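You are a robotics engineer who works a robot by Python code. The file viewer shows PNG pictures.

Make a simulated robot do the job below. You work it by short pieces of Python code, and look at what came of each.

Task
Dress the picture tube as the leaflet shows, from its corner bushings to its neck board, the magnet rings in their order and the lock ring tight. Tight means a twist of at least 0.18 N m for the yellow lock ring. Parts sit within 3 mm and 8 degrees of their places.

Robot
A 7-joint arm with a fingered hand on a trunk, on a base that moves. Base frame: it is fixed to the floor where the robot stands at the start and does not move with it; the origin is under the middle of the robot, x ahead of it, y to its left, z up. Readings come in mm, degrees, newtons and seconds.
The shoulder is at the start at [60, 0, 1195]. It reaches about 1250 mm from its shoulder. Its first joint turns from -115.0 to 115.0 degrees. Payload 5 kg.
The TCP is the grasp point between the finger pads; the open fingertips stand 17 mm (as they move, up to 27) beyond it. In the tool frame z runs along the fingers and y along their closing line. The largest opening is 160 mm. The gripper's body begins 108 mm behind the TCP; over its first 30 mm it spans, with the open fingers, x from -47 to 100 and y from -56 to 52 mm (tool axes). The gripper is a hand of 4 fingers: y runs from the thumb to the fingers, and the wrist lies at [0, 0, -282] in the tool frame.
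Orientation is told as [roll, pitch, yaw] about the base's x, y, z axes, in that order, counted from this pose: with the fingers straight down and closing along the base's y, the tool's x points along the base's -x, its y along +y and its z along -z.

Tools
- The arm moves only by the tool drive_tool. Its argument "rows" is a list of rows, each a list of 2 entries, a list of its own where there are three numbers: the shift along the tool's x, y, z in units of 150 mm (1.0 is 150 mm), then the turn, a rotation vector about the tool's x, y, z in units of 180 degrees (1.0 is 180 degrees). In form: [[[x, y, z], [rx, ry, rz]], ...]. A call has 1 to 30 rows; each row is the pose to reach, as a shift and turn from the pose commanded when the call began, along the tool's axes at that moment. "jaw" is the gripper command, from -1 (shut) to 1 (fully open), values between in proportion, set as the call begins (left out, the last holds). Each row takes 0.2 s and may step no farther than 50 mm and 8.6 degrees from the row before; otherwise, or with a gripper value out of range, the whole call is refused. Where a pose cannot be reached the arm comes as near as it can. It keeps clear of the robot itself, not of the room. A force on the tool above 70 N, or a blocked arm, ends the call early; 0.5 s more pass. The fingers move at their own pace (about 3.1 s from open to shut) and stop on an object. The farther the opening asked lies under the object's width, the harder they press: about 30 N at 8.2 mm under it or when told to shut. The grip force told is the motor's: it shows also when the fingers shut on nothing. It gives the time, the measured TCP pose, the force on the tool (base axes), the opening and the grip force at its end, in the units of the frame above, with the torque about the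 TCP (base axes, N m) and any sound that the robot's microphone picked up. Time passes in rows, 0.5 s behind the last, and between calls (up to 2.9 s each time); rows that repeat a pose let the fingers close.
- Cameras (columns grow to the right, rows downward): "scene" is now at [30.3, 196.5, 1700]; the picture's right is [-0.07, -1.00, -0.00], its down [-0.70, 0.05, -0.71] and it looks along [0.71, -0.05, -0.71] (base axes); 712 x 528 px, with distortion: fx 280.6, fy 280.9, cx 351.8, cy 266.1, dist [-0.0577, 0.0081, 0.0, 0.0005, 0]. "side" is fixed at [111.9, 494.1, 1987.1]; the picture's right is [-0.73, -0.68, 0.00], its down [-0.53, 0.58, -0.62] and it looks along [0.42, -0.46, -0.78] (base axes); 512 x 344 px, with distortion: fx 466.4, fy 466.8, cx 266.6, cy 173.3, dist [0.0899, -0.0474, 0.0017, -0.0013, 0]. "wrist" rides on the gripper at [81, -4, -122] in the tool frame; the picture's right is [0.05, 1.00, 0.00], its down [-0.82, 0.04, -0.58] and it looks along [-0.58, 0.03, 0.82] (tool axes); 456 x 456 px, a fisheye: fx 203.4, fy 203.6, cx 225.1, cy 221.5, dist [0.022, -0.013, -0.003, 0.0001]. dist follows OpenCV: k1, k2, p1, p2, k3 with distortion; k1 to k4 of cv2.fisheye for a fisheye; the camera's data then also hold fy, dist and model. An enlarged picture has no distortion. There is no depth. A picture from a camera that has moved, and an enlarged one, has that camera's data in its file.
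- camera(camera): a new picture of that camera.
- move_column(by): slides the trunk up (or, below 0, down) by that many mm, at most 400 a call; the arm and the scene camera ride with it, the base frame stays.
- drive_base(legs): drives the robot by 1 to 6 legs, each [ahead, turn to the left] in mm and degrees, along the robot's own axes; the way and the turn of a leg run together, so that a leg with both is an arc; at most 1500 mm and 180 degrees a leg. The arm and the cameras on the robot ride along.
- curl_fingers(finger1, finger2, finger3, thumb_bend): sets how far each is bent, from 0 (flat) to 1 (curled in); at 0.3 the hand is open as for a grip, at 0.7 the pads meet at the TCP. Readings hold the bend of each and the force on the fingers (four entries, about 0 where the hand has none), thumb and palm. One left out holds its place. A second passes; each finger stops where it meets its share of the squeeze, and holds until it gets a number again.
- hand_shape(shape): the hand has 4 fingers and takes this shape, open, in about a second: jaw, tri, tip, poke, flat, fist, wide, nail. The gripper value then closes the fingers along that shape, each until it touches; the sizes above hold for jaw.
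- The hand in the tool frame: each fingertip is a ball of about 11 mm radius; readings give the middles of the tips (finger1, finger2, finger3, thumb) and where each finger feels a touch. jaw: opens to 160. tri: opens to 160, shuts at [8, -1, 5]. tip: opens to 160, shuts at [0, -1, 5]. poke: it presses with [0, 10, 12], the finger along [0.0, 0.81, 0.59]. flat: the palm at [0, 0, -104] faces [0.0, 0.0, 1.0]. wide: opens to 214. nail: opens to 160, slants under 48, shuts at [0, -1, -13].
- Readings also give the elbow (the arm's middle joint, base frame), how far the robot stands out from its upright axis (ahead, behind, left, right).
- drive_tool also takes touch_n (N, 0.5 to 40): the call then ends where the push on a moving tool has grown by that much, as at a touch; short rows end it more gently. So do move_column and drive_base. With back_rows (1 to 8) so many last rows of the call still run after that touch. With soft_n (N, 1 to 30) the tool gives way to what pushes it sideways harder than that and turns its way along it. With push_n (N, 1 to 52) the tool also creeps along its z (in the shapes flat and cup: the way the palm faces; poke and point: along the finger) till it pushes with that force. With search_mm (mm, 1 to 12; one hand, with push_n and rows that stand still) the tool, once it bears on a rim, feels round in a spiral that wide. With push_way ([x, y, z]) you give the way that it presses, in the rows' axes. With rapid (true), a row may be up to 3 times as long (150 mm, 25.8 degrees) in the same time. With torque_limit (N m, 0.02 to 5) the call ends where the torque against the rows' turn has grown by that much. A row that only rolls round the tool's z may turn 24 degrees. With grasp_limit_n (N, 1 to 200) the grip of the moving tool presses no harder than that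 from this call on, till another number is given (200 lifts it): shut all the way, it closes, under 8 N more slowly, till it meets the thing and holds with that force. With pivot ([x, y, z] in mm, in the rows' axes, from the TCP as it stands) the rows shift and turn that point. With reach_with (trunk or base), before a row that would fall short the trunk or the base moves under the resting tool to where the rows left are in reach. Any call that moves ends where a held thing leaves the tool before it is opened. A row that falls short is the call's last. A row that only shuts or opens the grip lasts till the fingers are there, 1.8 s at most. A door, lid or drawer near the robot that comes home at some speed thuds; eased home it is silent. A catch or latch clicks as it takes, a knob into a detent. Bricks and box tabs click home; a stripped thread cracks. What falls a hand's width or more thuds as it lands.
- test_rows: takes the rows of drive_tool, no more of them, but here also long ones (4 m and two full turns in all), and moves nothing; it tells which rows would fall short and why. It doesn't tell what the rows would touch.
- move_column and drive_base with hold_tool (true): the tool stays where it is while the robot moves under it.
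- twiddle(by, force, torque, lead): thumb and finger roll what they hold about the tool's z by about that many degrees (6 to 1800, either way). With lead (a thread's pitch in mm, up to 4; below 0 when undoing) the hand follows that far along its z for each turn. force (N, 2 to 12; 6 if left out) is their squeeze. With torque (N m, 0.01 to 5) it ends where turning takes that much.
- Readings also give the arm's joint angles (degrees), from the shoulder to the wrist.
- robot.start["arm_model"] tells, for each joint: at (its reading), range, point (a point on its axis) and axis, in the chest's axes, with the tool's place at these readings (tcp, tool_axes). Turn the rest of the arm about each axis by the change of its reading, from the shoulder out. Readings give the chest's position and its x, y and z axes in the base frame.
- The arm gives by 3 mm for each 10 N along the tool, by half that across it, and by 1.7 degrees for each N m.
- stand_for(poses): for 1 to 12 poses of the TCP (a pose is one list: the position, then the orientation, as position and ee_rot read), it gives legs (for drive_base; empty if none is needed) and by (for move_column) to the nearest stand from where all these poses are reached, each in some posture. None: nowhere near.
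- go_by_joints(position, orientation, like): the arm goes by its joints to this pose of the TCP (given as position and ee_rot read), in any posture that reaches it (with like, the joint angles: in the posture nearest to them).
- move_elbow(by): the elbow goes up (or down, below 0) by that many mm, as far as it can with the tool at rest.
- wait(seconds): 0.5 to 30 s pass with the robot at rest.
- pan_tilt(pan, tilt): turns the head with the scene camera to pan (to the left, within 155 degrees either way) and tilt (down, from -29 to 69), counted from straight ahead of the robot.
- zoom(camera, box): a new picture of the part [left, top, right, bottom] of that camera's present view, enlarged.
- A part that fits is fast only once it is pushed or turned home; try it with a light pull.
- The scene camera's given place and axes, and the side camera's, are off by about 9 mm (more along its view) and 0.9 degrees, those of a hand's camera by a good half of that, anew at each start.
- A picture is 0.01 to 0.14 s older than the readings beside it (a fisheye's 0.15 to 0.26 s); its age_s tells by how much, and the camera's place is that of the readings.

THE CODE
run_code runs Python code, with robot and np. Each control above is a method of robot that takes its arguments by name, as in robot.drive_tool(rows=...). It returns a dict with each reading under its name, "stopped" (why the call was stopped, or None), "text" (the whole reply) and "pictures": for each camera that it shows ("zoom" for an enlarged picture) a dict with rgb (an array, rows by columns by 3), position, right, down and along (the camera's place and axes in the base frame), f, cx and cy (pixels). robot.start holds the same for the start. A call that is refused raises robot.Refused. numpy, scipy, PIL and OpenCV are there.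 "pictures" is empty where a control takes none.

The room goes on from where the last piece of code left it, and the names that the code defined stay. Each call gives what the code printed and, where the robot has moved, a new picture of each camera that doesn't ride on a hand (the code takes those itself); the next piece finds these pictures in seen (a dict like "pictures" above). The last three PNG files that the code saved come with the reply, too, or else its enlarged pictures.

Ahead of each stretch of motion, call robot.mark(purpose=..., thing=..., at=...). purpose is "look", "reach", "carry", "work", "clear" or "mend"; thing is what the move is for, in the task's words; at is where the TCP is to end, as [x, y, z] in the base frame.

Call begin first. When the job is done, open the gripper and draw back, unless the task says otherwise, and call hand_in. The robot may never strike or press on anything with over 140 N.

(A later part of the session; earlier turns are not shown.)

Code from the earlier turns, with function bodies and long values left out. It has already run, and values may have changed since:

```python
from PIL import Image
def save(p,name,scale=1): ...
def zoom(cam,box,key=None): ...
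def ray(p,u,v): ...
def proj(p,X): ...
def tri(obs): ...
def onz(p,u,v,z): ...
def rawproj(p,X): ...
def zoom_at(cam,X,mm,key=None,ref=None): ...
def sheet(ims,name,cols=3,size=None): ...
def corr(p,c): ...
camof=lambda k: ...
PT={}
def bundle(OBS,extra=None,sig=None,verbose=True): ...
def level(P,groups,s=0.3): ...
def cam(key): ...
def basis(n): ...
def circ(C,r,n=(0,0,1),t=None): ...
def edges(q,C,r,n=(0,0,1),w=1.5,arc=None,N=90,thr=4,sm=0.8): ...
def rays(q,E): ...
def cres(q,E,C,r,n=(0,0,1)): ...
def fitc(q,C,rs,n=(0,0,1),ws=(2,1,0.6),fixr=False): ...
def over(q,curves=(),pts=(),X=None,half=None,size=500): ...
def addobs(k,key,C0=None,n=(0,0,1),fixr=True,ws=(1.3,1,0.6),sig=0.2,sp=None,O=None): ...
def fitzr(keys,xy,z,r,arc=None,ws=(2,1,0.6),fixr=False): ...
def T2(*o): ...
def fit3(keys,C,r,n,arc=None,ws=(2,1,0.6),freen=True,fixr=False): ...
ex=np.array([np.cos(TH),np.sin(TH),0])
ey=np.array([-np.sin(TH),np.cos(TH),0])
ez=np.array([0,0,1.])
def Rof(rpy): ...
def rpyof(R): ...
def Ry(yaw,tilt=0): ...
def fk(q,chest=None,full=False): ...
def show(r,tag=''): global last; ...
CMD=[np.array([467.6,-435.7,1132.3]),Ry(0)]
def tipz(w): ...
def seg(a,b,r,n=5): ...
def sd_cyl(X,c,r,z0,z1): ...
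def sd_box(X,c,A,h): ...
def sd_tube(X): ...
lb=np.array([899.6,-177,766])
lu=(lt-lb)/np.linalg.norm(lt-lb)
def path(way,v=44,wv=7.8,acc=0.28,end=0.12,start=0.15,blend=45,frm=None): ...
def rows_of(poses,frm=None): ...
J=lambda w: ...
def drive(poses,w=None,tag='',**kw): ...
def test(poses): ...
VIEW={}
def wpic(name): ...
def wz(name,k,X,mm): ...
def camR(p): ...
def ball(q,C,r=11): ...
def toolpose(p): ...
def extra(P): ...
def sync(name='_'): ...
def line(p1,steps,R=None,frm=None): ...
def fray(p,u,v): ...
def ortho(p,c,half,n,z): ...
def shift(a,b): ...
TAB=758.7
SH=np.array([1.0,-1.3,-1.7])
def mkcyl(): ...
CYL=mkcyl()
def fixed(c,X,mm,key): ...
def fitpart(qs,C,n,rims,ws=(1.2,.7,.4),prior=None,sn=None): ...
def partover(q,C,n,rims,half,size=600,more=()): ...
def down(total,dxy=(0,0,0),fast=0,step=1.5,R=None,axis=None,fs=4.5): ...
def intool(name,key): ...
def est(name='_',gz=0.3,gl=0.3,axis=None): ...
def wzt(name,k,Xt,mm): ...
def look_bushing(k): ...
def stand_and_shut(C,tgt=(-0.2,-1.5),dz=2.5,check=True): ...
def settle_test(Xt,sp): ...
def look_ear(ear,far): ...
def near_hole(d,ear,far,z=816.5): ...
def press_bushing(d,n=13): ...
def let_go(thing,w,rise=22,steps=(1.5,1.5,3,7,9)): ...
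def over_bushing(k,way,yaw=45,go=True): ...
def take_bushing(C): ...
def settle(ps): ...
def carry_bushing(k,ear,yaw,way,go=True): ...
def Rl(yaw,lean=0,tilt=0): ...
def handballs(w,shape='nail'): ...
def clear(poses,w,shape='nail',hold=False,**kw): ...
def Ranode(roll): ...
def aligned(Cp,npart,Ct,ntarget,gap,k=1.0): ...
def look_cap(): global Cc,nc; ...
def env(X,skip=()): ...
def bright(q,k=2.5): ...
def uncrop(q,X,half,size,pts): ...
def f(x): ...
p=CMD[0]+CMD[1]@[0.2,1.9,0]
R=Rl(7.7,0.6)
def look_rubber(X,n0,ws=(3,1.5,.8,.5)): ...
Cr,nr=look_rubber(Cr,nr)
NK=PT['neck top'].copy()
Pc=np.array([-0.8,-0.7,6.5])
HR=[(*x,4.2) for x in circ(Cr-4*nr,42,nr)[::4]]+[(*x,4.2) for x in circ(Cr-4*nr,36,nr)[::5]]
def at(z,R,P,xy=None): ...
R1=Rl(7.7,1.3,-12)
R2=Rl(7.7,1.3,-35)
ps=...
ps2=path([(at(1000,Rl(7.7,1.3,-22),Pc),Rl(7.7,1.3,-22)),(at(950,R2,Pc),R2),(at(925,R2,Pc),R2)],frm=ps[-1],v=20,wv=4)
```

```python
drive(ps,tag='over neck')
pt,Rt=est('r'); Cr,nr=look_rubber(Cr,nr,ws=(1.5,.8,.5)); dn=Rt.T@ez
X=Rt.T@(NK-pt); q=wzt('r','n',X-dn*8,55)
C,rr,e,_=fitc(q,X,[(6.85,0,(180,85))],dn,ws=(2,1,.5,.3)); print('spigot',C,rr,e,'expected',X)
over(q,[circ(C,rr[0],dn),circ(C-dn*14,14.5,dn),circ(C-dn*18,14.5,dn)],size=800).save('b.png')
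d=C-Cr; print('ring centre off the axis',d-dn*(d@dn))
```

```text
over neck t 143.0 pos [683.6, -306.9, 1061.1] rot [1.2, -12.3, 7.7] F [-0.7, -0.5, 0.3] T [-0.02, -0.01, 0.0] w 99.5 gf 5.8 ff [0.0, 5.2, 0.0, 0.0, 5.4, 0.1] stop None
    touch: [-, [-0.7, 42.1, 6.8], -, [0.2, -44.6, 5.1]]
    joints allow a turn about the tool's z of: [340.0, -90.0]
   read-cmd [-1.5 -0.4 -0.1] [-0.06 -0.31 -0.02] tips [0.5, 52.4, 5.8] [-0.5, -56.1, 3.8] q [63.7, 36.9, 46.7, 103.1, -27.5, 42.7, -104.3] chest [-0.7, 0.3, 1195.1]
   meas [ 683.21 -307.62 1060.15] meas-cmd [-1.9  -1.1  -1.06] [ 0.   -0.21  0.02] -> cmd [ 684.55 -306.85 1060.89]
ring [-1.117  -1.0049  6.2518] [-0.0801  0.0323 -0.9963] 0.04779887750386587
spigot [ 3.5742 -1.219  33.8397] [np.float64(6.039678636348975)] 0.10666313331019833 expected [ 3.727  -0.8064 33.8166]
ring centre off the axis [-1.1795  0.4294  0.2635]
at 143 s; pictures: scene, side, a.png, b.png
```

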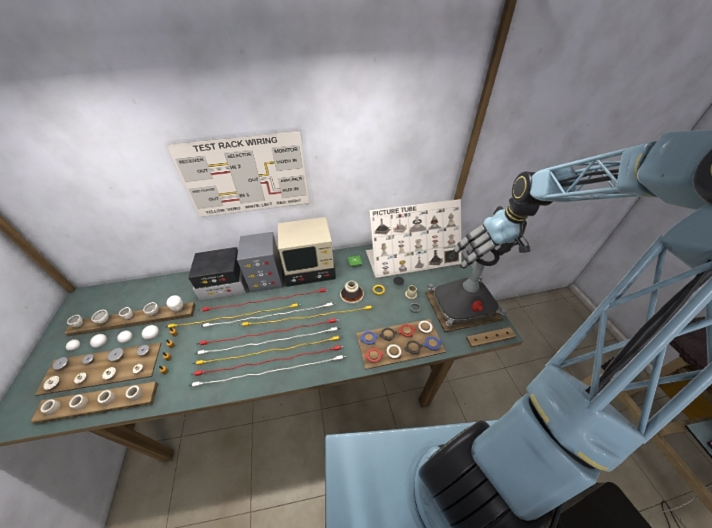

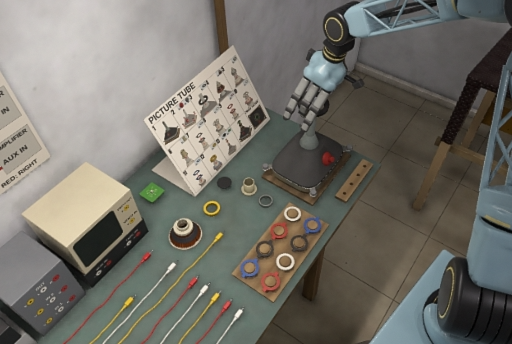

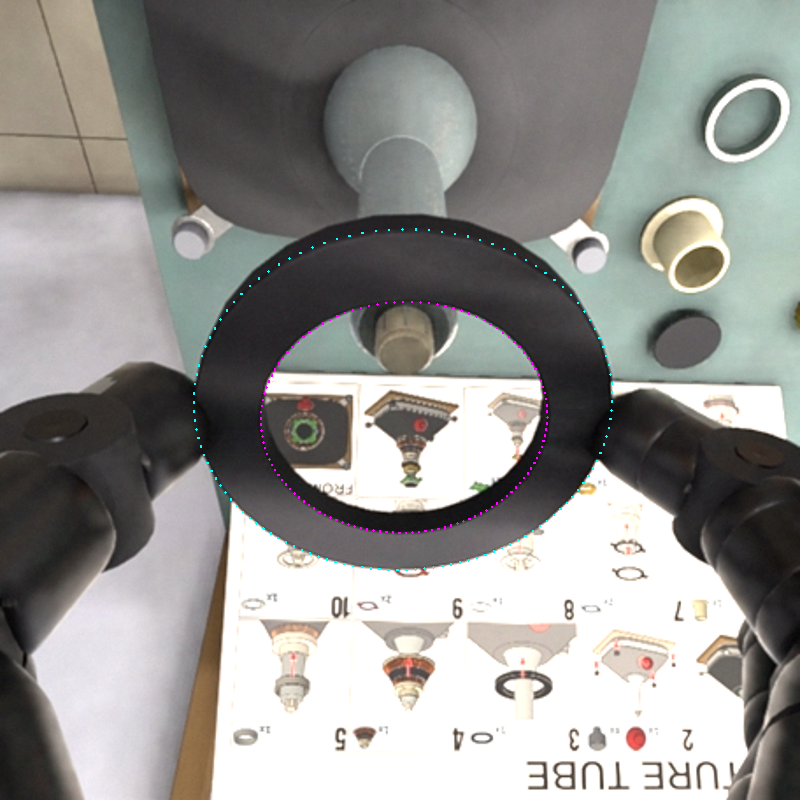

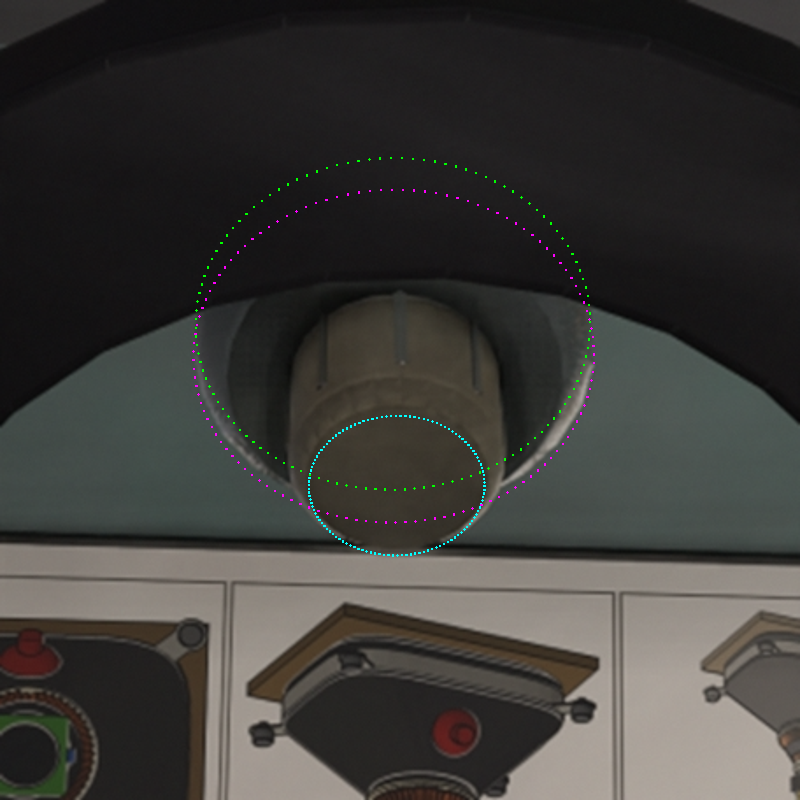

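```python
pt,Rt=VIEW['r']['tool']
def leafpt(col,row):  # panel centre on the leaflet
    return lb+SH+ey*(160-col*79)+lu*(48+(2-row)*86)
L=[wz('r','l%d%d'%(c,r_),leafpt(c,r_),115) for c,r_ in[(4,2),(3,2),(2,2),(3,0),(4,0),(2,0)]]
sheet([Image.fromarray(p['rgb']).rotate(180) for p in L],'c.png',3,520)
off=ex*1.2+ey*0.4
ps2=path([(at(1000,Rl(7.7,1.3,-22),Pc)+off,Rl(7.7,1.3,-22)),(at(950,R2,Pc)+off,R2),(at(927,R2,Pc)+off,R2)],v=20,wv=4,end=0.2)
drive(ps2,tag='thread')
r=drive(down(32.5,step=2.5),tag='seat',touch_n=3)
pt,Rt=est('r',gz=1 if r['stopped'] else .3); print('pinch z',(pt+Rt@Pc))
save(VIEW['r']['raw'],'a.png',2)
a=fixed('side',[*NK[:2],900],170,'d15'); b=fixed('scene',[*NK[:2],900],170,'s15'); sheet([over(bright(cam(k),1.5),[circ([*NK[:2],893.3],46.1)],size=750) for k in('d15','s15')],'b.png',2)
```

```text
thread t 145.6 pos [682.9, -304.8, 933.1] rot [1.2, -35.2, 7.7] F [-0.5, 0.5, -0.4] T [0.0, 0.01, 0.02] w 99.5 gf 5.8 ff [0.0, 5.3, 0.0, 0.0, 5.4, 0.1] stop None
    touch: [-, [-0.4, 43.0, 7.4], -, [-0.4, -44.3, 5.8]]
    joints allow a turn about the tool's z of: [360.0, -110.0]
   read-cmd [-1.1  1.5  1.2] [-0.05 -0.21 -0.06] tips [0.5, 52.4, 5.8] [-0.5, -56.1, 3.8] q [68.5, 46.1, 41.0, 117.7, -34.5, 1.4, -107.0] chest [-0.6, 0.3, 1195.1]
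seat t 148.5 pos [685.1, -305.2, 899.9] rot [1.2, -35.0, 7.8] F [0.2, -0.4, 0.3] T [0.01, 0.04, 0.01] w 99.4 gf 6.3 ff [0.1, 5.4, 0.0, 0.0, 5.3, 0.0] stop None
    touch: [-, [0.1, 44.5, 6.9], -, [-0.4, -45.1, 4.7]]
    joints allow a turn about the tool's z of: [360.0, -120.0]
   read-cmd [1.1 1.1 0.5] [-0.08 -0.01  0.04] tips [0.5, 52.4, 5.8] [-0.5, -56.1, 3.8] q [65.6, 48.3, 37.1, 117.2, -35.2, -1.8, -107.0] chest [-0.6, 0.2, 1195.1]
   meas [ 684.31 -306.16  899.12] meas-cmd [ 0.29  0.1  -0.26] [-0.04 -0.06 -0.01] -> cmd [ 684.11 -306.23  899.3 ]
pinch z [ 688.6416 -306.1586  894.3397]
at 149 s; pictures: scene, side, c.png, a.png, b.png
```

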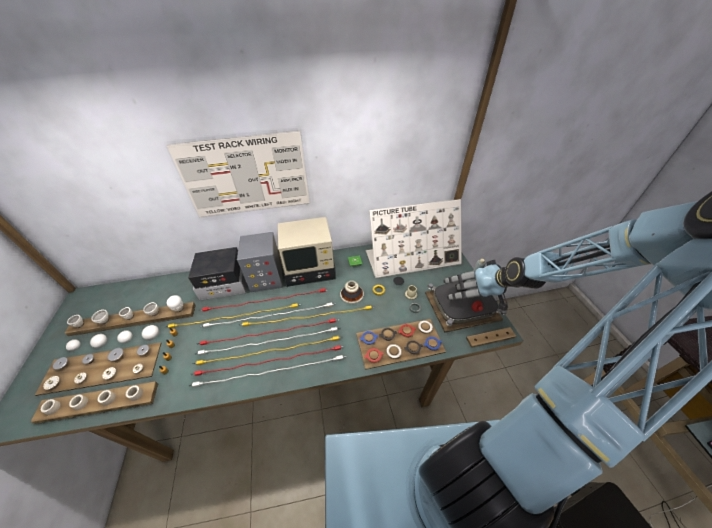

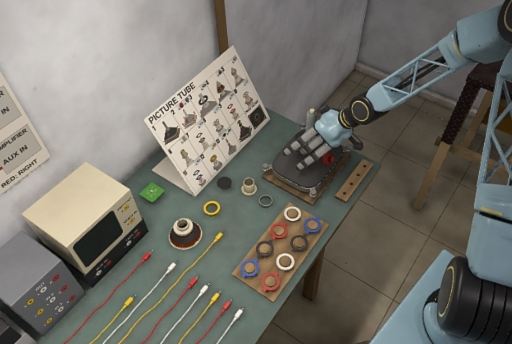

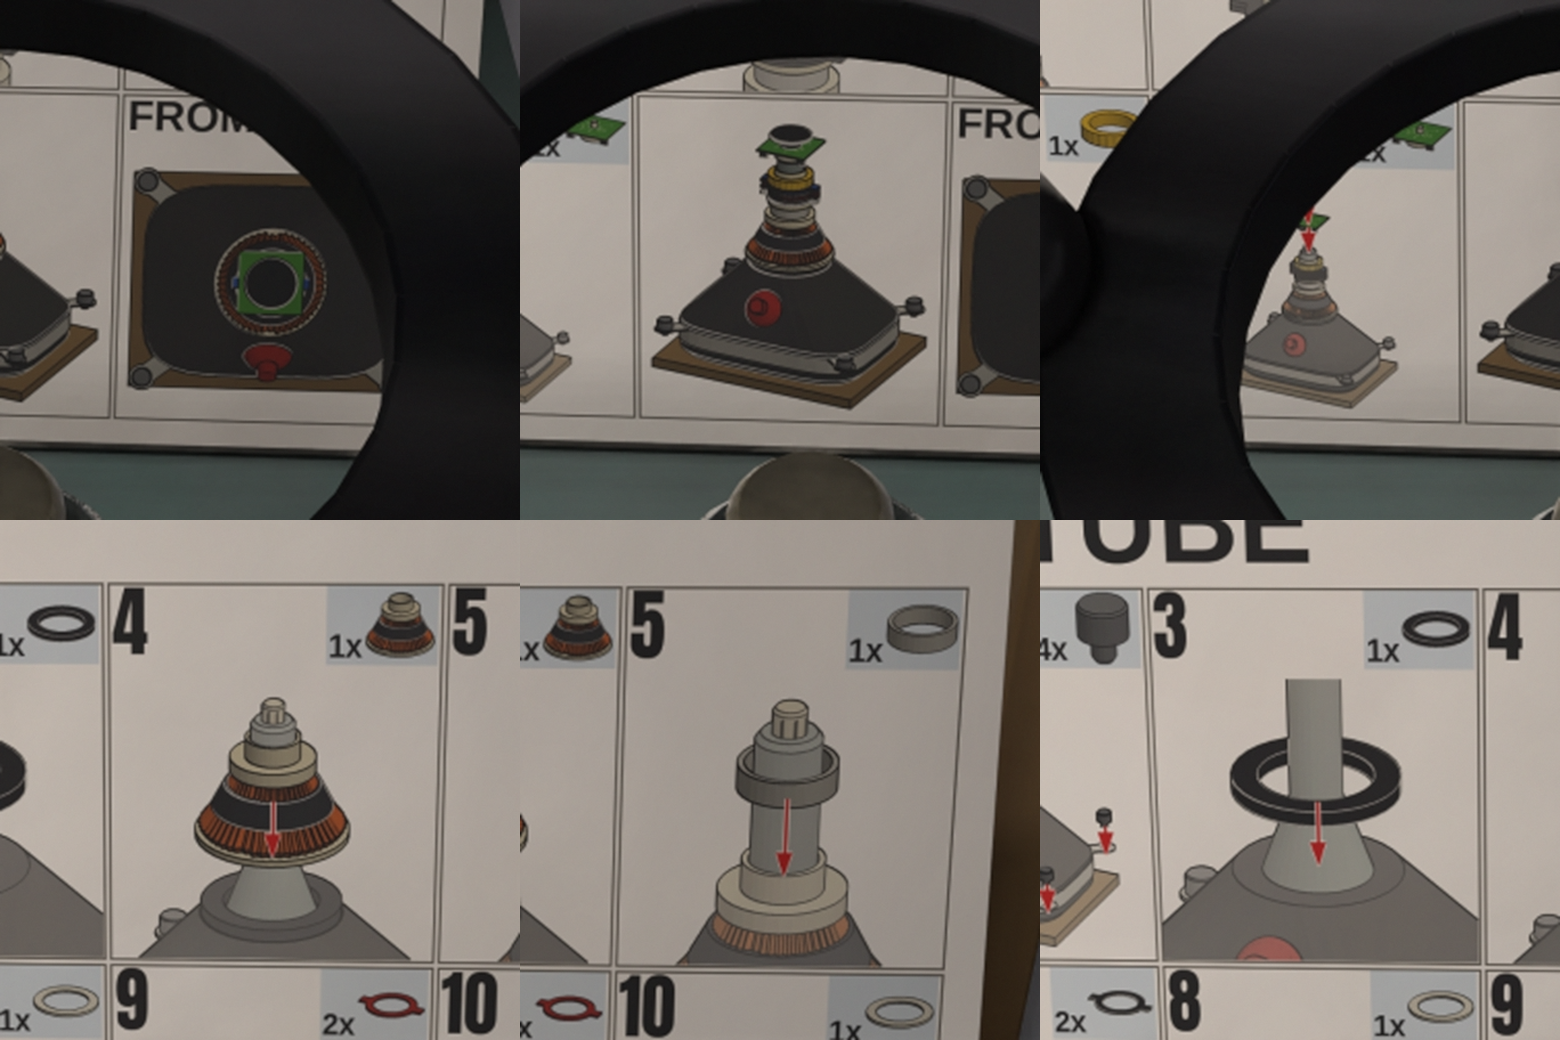

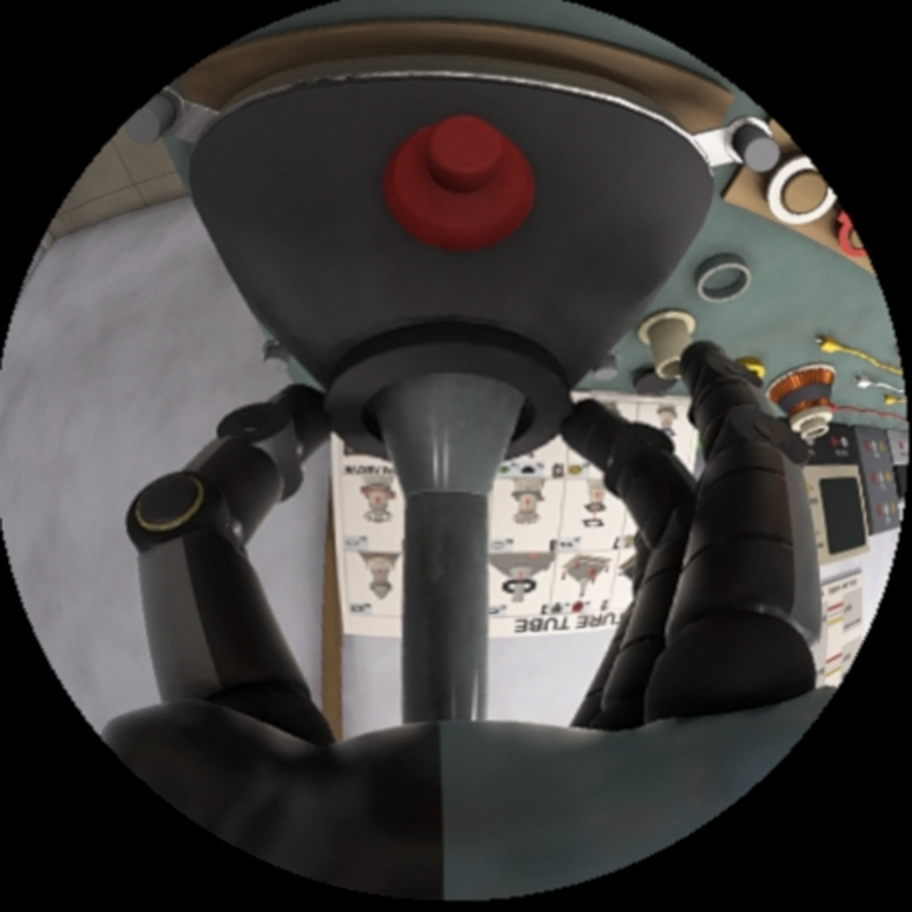

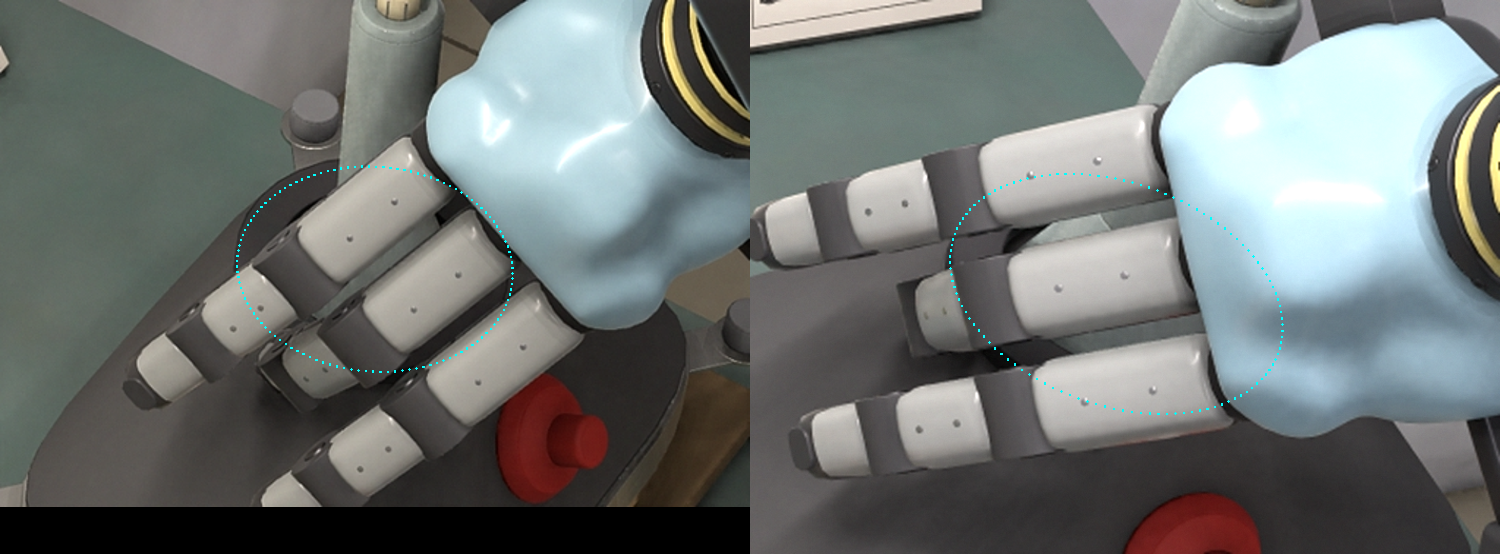

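```python
Y=PT['yoke']; ks=['s0_yoke','d0_yoke']
out=[fitzr(ks,Y,z,r,arc,ws=(1,0.7,0.5)) for z,r,arc in [(811.7,28,None),(803.5,28,(0,60)),(763,50,(0,80)),(759,50,(0,60)),(811.7,18,(0,70))]]; print(Y,np.round(out,1))
wz('r','yoke',Y-[0,0,30],130)
ims=[over(cam(a),[circ([*Y[:2],z],r) for z,r in out],[],Y-[0,0,30],62,750) for a in ['s0_yoke']]+[over(cam('wr_yoke'),[circ([*Y[:2],z],r) for z,r in out],size=750)]
sheet(ims,'a.png',2)
CYL['yoke']=(Y,28,TAB,812); CYL['yokec']=(Y,18,TAB,825.2); CYL['yokeb']=(Y,50,TAB,768); CYL['yokeb2']=(Y,43,TAB,781); CYL['yokeb3']=(Y,35,TAB,793)
CYL['seat_rubber']=(NK,46,885,893.3)
for y in range(-90,75,15):
    R=Ry(y); p=np.array([*Y[:2],807])-R@[0,-1.2,5.3]
    print(y,clear((p,R),68,shape='tip',skip=['yoke'],n=2),clear((p,R),56,shape='tip',hold=True,skip=['yoke'],n=1))
```

```text
[789.3985 143.4082 825.1617] [[812.1  28.1]
 [803.7  28.1]
 [763.2  50. ]
 [759.4  50.3]
 [812.4  18. ]]
-90 [(23.1, 'idle', 'monitor', 0), (36.6, 'pinch', 'table', 0)] [(23.1, 'idle', 'monitor', 0)]
-75 [(-4.6, 'idle', 'monitor', 0), (36.6, 'pinch', 'table', 0)] [(-3.1, 'idle', 'monitor', 0)]
-60 [(-15.8, 'idle', 'monitor', 0), (31.0, 'fingers', 'monitor', 0)] [(-4.7, 'idle', 'monitor', 0)]
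-45 [(-9.0, 'idle', 'monitor', 0), (32.0, 'fingers', 'monitor', 0)] [(-1.8, 'idle', 'monitor', 0)]
-30 [(-12.9, 'idle', 'monitor', 0), (36.6, 'pinch', 'table', 0)] [(-5.6, 'idle', 'monitor', 0)]
-15 [(10.5, 'idle', 'monitor', 0), (36.6, 'pinch', 'table', 0)] [(15.1, 'idle', 'monitor', 0)]
0 [(36.6, 'pinch', 'table', 0), (39.0, 'idle', 'monitor', 0)] [(36.6, 'idle', 'table', 0)]
15 [(36.6, 'pinch', 'table', 0), (47.6, 'fingers', 'table', 0)] [(36.6, 'idle', 'table', 0)]
30 [(36.6, 'pinch', 'table', 0), (45.3, 'idle', 'cable4', 0)] [(31.5, 'idle', 'cable3', 0)]
45 [(36.6, 'pinch', 'table', 0), (45.3, 'idle', 'cable3', 0)] [(31.4, 'idle', 'cable2', 0)]
60 [(36.6, 'pinch', 'table', 0), (44.9, 'pinch', 'cable2', 0)] [(31.3, 'idle', 'cable2', 0)]
at 149 s; pictures: a.png
```

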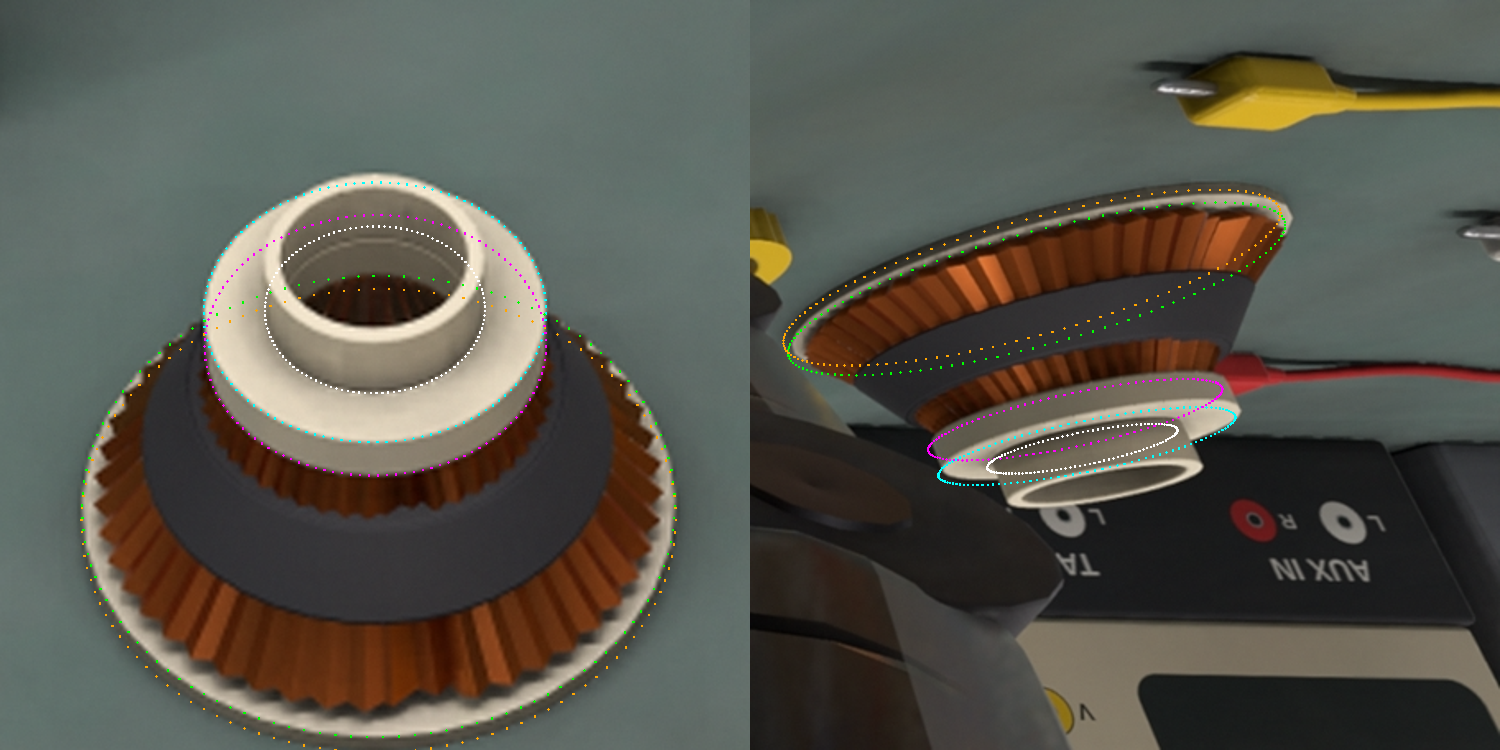

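```python
R=CMD[1]; p0=CMD[0].copy()
ps0=[(p0+[0,0,.3],R),(p0+[0,0,1.5],R)]+path([(p0+[0,0,28]-ex*4,R,15),(p0+[0,0,62]-ex*58,Rl(7.7,0,-24))],frm=(p0+[0,0,1.5],R),v=22,start=.25,acc=.3,end=.3)
print(len(ps0),clear(ps0,104,n=3),clear(ps0[-1],160,shape='tip',n=2))
Ry_=Ry(7.7); py=np.array([*Y[:2],808.7])-Ry_@[0,-1.2,5.8]
ps=settle(path([(ps0[-1][0]+[-8,130,8],Rl(7.7,0,-12),60),(py+[-25,-25,115],Ry_,50),(py+[0,0,70],Ry_,30),(py+[0,0,24],Ry_)],end=0.06,acc=0.25,start=0.2,frm=ps0[-1])); c=clear(ps,68,shape='tip',n=3); c2=clear(ps[:8],150,shape='tip',n=2); print(len(ps),c,c2)
assert c[0][0]>5 and c2[0][0]>5
robot.mark(purpose='clear',thing='rubber ring',at=ps0[-1][0].round().tolist())
drive(ps0,w=106,tag='let go',grasp_limit_n=30)
robot.mark(purpose='reach',thing='yoke',at=py.round().tolist())
show(robot.hand_shape(shape='tip'))
drive(ps,w=68,tag='over yoke'); print(last['fingertips'])
pt,Rt=est('y'); q=wzt('y','z',[0,-1.5,20],100); X=Rt.T@(Y-pt); dn=Rt.T@ez
YR=[(17.8,0,None),(15.05,0,None),(28.1,-13,(0,75))]
C,rr,e,_=fitc(q,X,YR,dn,ws=(2,1,.5)); print('yoke',C,rr,e,'expected',X)
over(q,[circ(C+dn*s[1],r_,dn) for r_,s in zip(rr,YR)],size=800).save('a.png')
a=fixed('side',[*NK[:2],900],130,'d15'); b=fixed('scene',[*NK[:2],900],130,'s15')
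for k in('d15','s15'): print(fitc(bright(cam(k),2),[*NK[:2],893.3],[(46.1,0,(0,90)),(31.9,0,(0,80))],ws=(2,1,.6))[:3],NK)
sheet([over(bright(cam(k),1.7),[circ([*NK[:2],893.3],46.1),circ([*NK[:2],885.3],46.1)],size=750) for k in('d15','s15')],'b.png',2)
```

```text
9 [(5.9, 'pinch', 'seat_rubber', 0), (7.3, 'pinch', 'tube', 0), (13.0, 'palm', 'neck', 0)] [(71.4, 'idle', 'neck', 0), (74.3, 'idle', 'spigot', 0)]
19 [(15.8, 'pinch', 'yoke', 18), (17.0, 'pinch', 'yokec', 18), (27.3, 'fingers', 'yokec', 18)] [(25.7, 'pinch', 'neck', 3), (26.6, 'fingers', 'neck', 3)]
let go t 151.2 pos [625.1, -313.0, 962.4] rot [0.0, -24.3, 7.7] F [-0.3, 0.0, -0.5] T [-0.01, -0.02, 0.0] w 107.0 gf 0.2 ff [0.0, 0.0, 0.0, 0.0, 0.1, 0.0] stop None
    joints allow a turn about the tool's z of: [360.0, -100.0]
   read-cmd [-1.5  1.   1.1] [ 0.04 -0.3  -0.  ] tips [-0.4, 62.9, 6.0] [-0.8, -66.2, 4.4] q [70.4, 39.0, 42.5, 119.6, -33.6, 14.1, -105.0] chest [-0.8, 0.4, 1195.1]
 t 152.1 pos [625.4, -313.1, 961.9] rot [0.1, -24.1, 7.6] F [-0.2, 0.7, 0.2] T [0.0, 0.01, -0.01] w 160.0 gf 0.0 ff [0.1, 0.0, 0.0, 0.0, 0.0, 0.1] stop None
over yoke t 156.0 pos [789.1, 143.7, 839.5] rot [0.1, 0.1, 7.6] F [-0.2, -0.3, -0.1] T [0.0, 0.01, -0.01] w 67.6 gf 0.0 ff [0.1, 0.0, 0.1, 0.0, 0.0, 0.0] stop None
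    joints allow a turn about the tool's z of: [300.0, -130.0]
   read-cmd [-0.1 -0.9  1. ] [ 0.09  0.11 -0.1 ] tips [0.5, 44.4, 6.7] [0.5, -47.0, 3.1] q [6.0, 56.6, 25.9, 88.7, -32.6, 42.4, -63.3] chest [-0.7, 0.5, 1195.1]
[[29.9, 125.0, -15.3], [0.5, 44.4, 6.7], [-30.7, 125.0, -15.0], [0.5, -47.0, 3.1]]
   meas [789.24 143.73 838.78] meas-cmd [ 0.01 -0.87  0.28] [ 0.04  0.11 -0.08] -> cmd [789.24 144.34 838.58]
yoke [ 1.5635  0.0483 13.5231] [np.float64(18.088185010141032), np.float64(15.079743143510118), np.float64(28.090111022664225)] 0.0551696142230807 expected [-0.0951 -0.6453 13.52  ]
(array([ 687.6536, -306.763 ,  893.3   ]), [np.float64(46.36122898680947), np.float64(32.294136924271605)], 0.1255869397720822) [ 687.3093 -306.7793 1026.6636]
(array([ 685.9277, -306.2104,  893.3   ]), [np.float64(44.798168256353115), np.float64(31.08979174682082)], 0.2080286762482662) [ 687.3093 -306.7793 1026.6636]
at 156 s; pictures: scene, side, a.png, b.png
```

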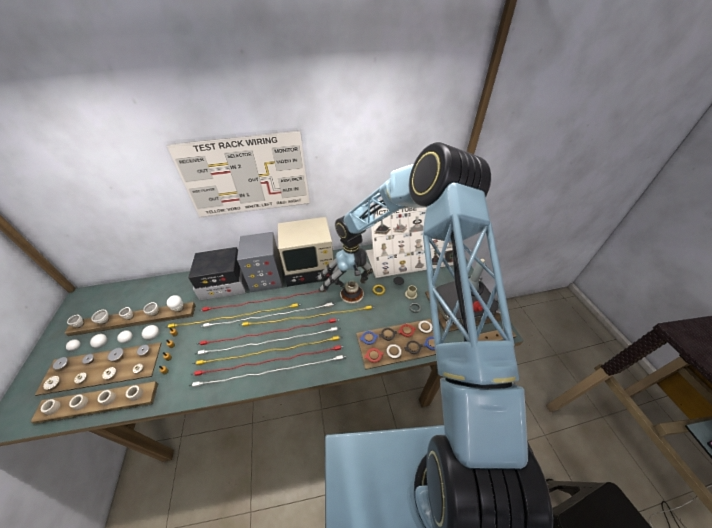

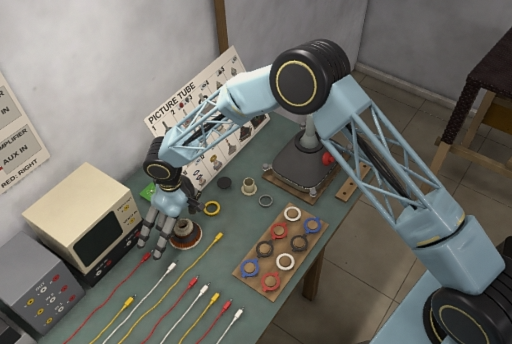

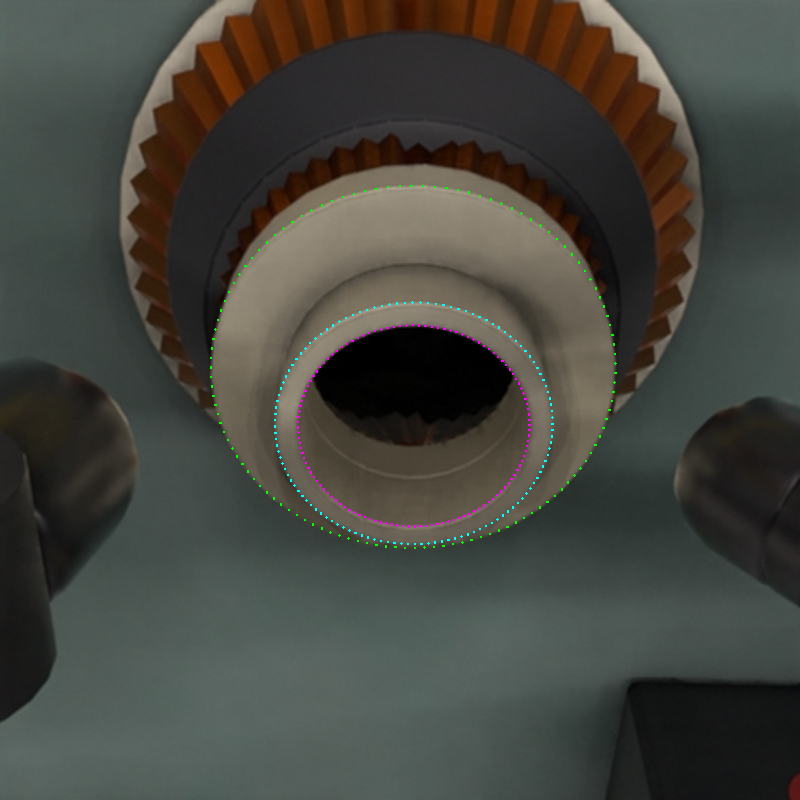

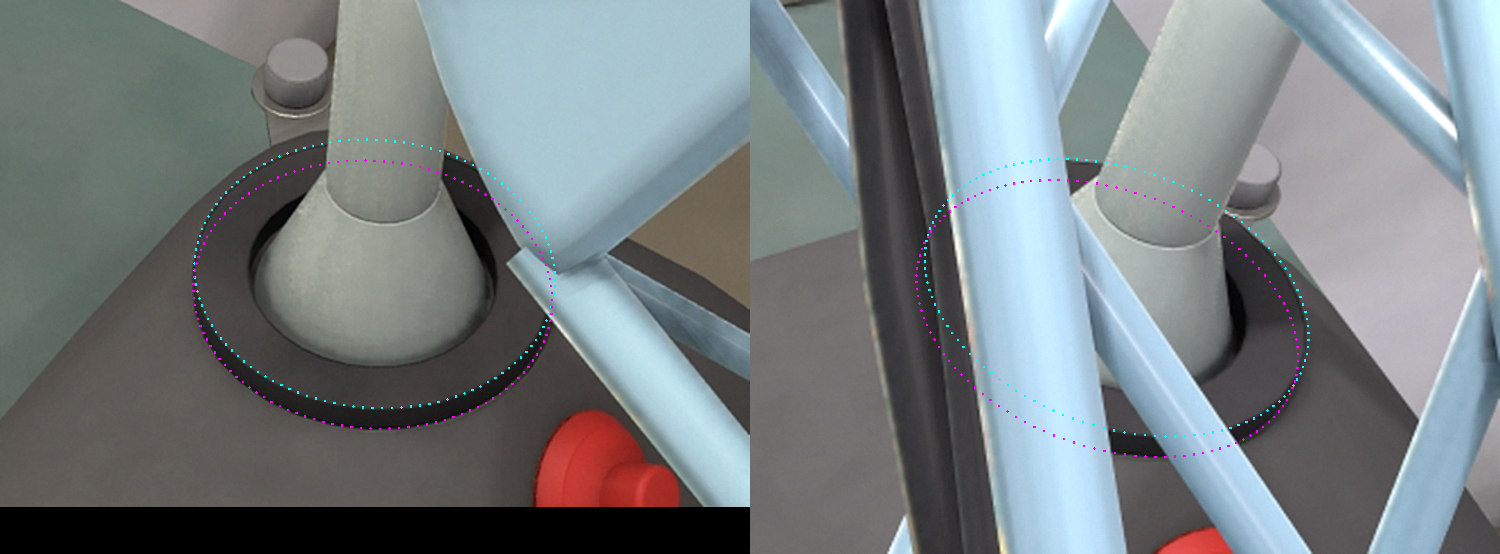

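```python
Ry_=Rl(7.7,1.5); cW=CMD[0]+CMD[1]@np.array([C[0],C[1],0])
p=np.array([*cW[:2],809])-Ry_@[0.2,-1.2,5]
drive(line(p,[5,8,7,3.5,1],Ry_),tag='down')
drive([(p,Ry_)]*4,w=0,tag='shut',grasp_limit_n=12); print(last['fingertips'])
def look_yoke(C0,n0,ws=(2,1,.5)):
    q=wzt('y','z',[0,-1.5,3],100); C,n,e=fitpart([q],C0,n0,YR2,ws=ws); print('yoke',C,n,e)
    partover(q,C,n,YR2,45,800).save('a.png'); return C,n
YR2=[(18.05,0,None),(15.08,0,None),(28.1,-13,(0,60)),(28.1,-13,(180,55)),(28.1,-21.4,(0,50))]
pt,Rt=est('y'); Cy,ny=look_yoke([0.2,-.8,-11.2],Rt.T@ez)
```

```text
down t 157.4 pos [788.3, 146.4, 816.1] rot [1.2, 0.0, 7.6] F [0.1, -0.2, -1.0] T [0.02, 0.01, -0.01] w 67.6 gf 0.0 ff [0.0, 0.1, 0.0, 0.0, 0.0, 0.0] stop None
    joints allow a turn about the tool's z of: [300.0, -130.0]
   read-cmd [0.6 1.1 2.1] [-0.3  -0.04 -0.1 ] tips [0.5, 44.4, 6.7] [0.5, -47.0, 3.1] q [6.2, 58.6, 25.7, 88.6, -32.8, 40.2, -63.5] chest [-0.8, 0.6, 1195.1]
shut t 159.7 pos [788.4, 146.3, 815.7] rot [1.2, 0.0, 7.6] F [0.0, -1.3, -0.7] T [-0.02, -0.02, -0.01] w 51.4 gf 11.8 ff [0.0, 11.1, 0.0, 0.0, 11.6, 0.1] stop None
    mean force: [0.09, -0.31, -0.12]
    touch: [-, [-0.1, 26.5, 5.4], -, [1.4, -29.1, 3.5]]
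    joints allow a turn about the tool's z of: [300.0, -130.0]
   read-cmd [0.7 1.  1.7] [-0.3  -0.04 -0.1 ] tips [-0.2, 34.0, 5.7] [-0.6, -39.0, 4.7] q [6.2, 58.6, 25.7, 88.6, -32.8, 40.2, -63.5] chest [-0.6, 0.5, 1195.1]
[[30.1, 99.1, 3.6], [-0.2, 34.0, 5.7], [-30.2, 97.7, 3.0], [-0.6, -39.0, 4.7]]
   meas [787.54 146.03 814.1 ] meas-cmd [-0.2   0.76  0.07] [-0.26 -0.07 -0.09] -> cmd [787.68 145.49 814.05]
yoke [  0.3849  -0.9302 -11.4531] [-0.002   0.0202 -0.9998] 0.059432836510798184
at 160 s; pictures: scene, side, a.png
```

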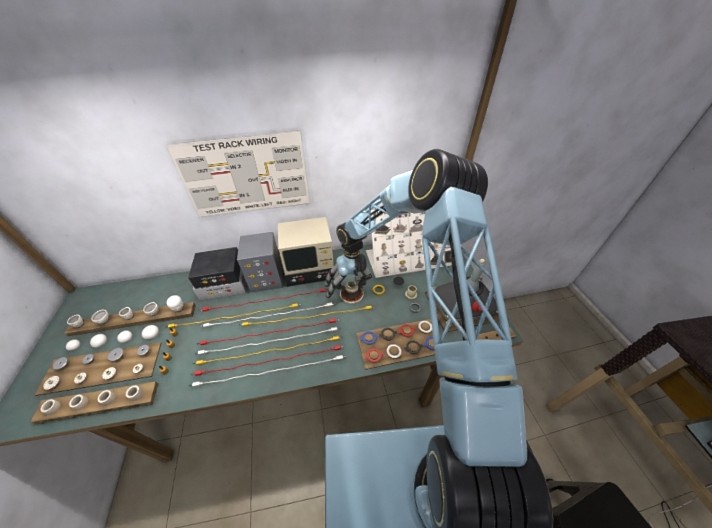

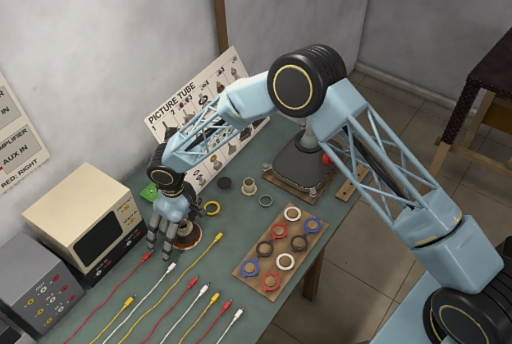

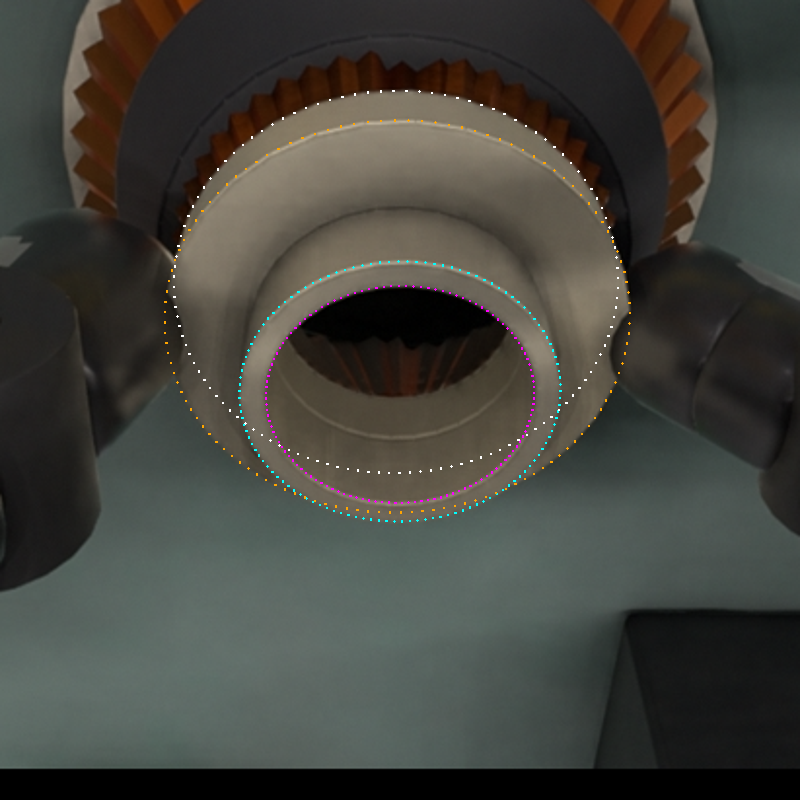

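```python
robot.mark(purpose='carry',thing='yoke',at=[687,-307,948])
drive(line(CMD[0]+[0,0,18],[2,5,7,3.5,.5]),tag='lift')
pt,Rt=est('y'); Cy,ny=look_yoke(Cy,ny)
```

```text
lift t 160.9 pos [787.4, 145.7, 832.3] rot [1.2, 0.0, 7.6] F [0.3, 0.2, -2.4] T [0.02, 0.0, 0.04] w 51.4 gf 11.8 ff [0.0, 11.3, 0.0, 0.0, 11.2, 0.0] stop None
    touch: [-, [-0.4, 26.8, 6.3], -, [0.5, -28.8, 3.7]]
    joints allow a turn about the tool's z of: [300.0, -130.0]
   read-cmd [-0.3  0.2  0.2] [-0.25 -0.03 -0.08] tips [-0.2, 34.0, 5.7] [-0.6, -39.0, 4.7] q [6.7, 57.1, 26.3, 89.0, -32.3, 41.3, -63.9] chest [-0.5, 0.6, 1195.1]
   meas [787.92 145.4  831.79] meas-cmd [ 0.2  -0.13  0.46] [-0.16 -0.07 -0.04] -> cmd [787.74 145.45 832.19]
yoke [  0.3373  -0.8567 -11.2281] [-0.0004  0.023  -0.9997] 0.05118811717861231
at 161 s; pictures: scene, side, a.png
```

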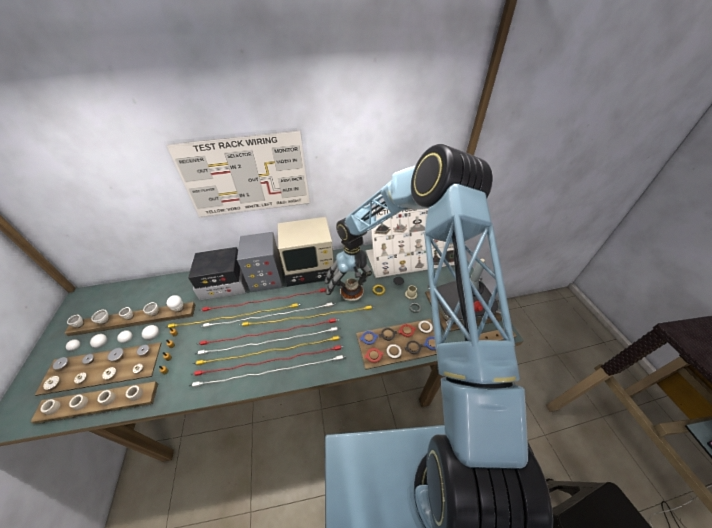

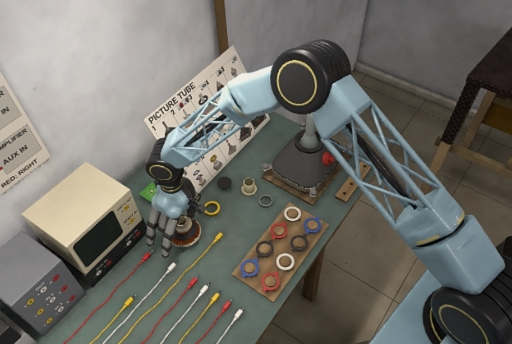

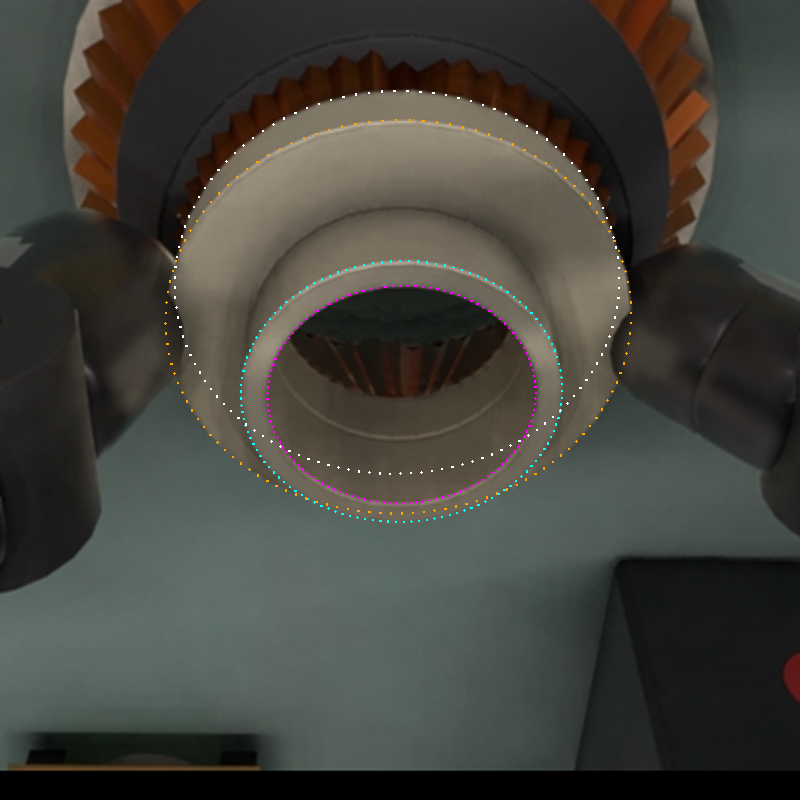

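```python
import inspect
for k in ['yoke','yokec','yokeb','yokeb2','yokeb3']: CYL.pop(k,None)
Rk=Rl(7.7,1.3)
pA=at(1107,Rk,Cy); pB=at(1037.4,Rk,Cy)
print(pA,pB)
ps=settle(path([([780,100,1030],None,70),(pA+[12,70,8],Rk,50),(pA+[0,0,8],None,22),(pB,Rk)],end=0.1))
ring=lambda r,z,rad=2:[[Cy[0]+r*np.cos(t),Cy[1]+r*np.sin(t),Cy[2]+z,rad] for t in np.linspace(0,2*np.pi,24,endpoint=False)]
held=ring(48,64)+ring(40,64)
print(len(ps)); print(np.array([p for p,_ in ps]).round(0))
fine=path([([780,100,1030],None,70),(pA+[12,70,8],Rk,50),(pA+[0,0,8],None,22),(pB,Rk)],v=6)
print(clear(fine,56,'tip',held=held,n=6))
test(ps)
```

```text
[ 687.4947 -305.6329 1095.7943] [ 687.4947 -305.6329 1026.1943]
22
[[ 787.  144.  838.]
 [ 787.  140.  856.]
 [ 786.  133.  885.]
 [ 784.  124.  925.]
 [ 783.  115.  965.]
 [ 779.   98. 1003.]
 [ 772.   69. 1031.]
 [ 763.   31. 1045.]
 [ 754.   -9. 1054.]
 [ 744.  -49. 1063.]
 [ 735.  -88. 1071.]
 [ 725. -128. 1080.]
 [ 716. -167. 1089.]
 [ 706. -207. 1097.]
 [ 698. -248. 1103.]
 [ 690. -289. 1104.]
 [ 687. -306. 1074.]
 [ 687. -306. 1046.]
 [ 687. -306. 1030.]
 [ 687. -306. 1027.]
 [ 687. -306. 1026.]
 [ 687. -306. 1026.]]
[(14.3, 'pinch', 'neck', 117), (18.4, 'held', 'table', 0), (20.3, 'held', 'spigot', 94), (20.4, 'pinch', 'spigot', 115), (22.0, 'held', 'neck', 109), (24.7, 'fingers', 'neck', 117)]
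every row is in reach
fingertips at the last pose, as now bent (base frame): [[644.0, -212.0, 1025.0], [682.0, -272.0, 1021.0], [704.0, -207.0, 1024.0], [692.0, -344.0, 1021.0]]
at 161 s; pictures: scene, side
```

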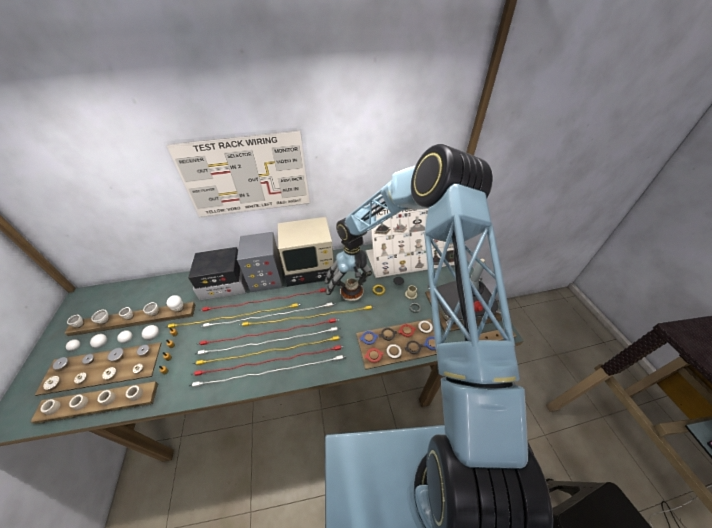

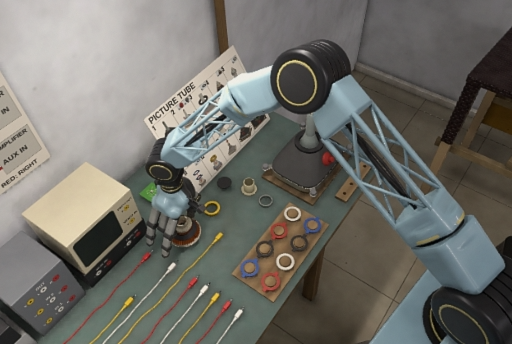

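```python
p1=path([([780,100,1030],None,70),(pA+[12,70,6],Rk,50),(pA+[0.5,3,0],Rk)],end=0.3)
p2=path([(pB,Rk)],v=26,start=0.45,end=0.12,frm=(pA,Rk))
ps=settle(p1+p2); print(len(ps))
robot.mark(purpose='carry',thing='yoke',at=at(959,Rk,Cy).round().tolist())
r=drive(ps,tag='yoke over neck')
pt,Rt=est('y')
Cy2,ny2=look_yoke(Cy,ny)
St=Rt.T@(np.array([*NK[:2],1026.7])-pt); print('spigot expected',St)
q=wzt('y','s',St,50)
over(q,[circ(St,6.85,Rt.T@ez),circ(Cy2,15.05,ny2)],[],St,22,800).save('b.png')
```

```text
25
yoke over neck t 166.0 pos [687.9, -305.6, 1025.0] rot [1.2, 0.0, 7.6] F [-0.1, -0.2, -1.6] T [0.0, -0.03, 0.0] w 51.4 gf 12.1 ff [0.1, 10.8, 0.0, 0.0, 10.9, 0.1] stop None
    touch: [-, [-0.9, 27.0, 5.8], -, [0.5, -28.8, 4.1]]
    joints allow a turn about the tool's z of: [340.0, -90.0]
   read-cmd [ 0.4  0.  -1.2] [-0.1  -0.01 -0.1 ] tips [-0.2, 34.0, 5.7] [-0.6, -39.0, 4.7] q [49.6, 39.6, 32.9, 95.6, -24.3, 52.8, -105.1] chest [-0.5, 0.2, 1194.9]
   meas [ 687.19 -306.28 1024.45] meas-cmd [-0.31 -0.65 -1.74] [ 0.    0.01 -0.08] -> cmd [ 687.4  -305.83 1025.67]
yoke [  0.1457  -0.887  -11.4411] [-0.0044  0.0225 -0.9997] 0.08621169454779136
spigot expected [ 0.0824 -0.6795 -1.6545]
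at 166 s; pictures: scene, side, a.png, b.png
```

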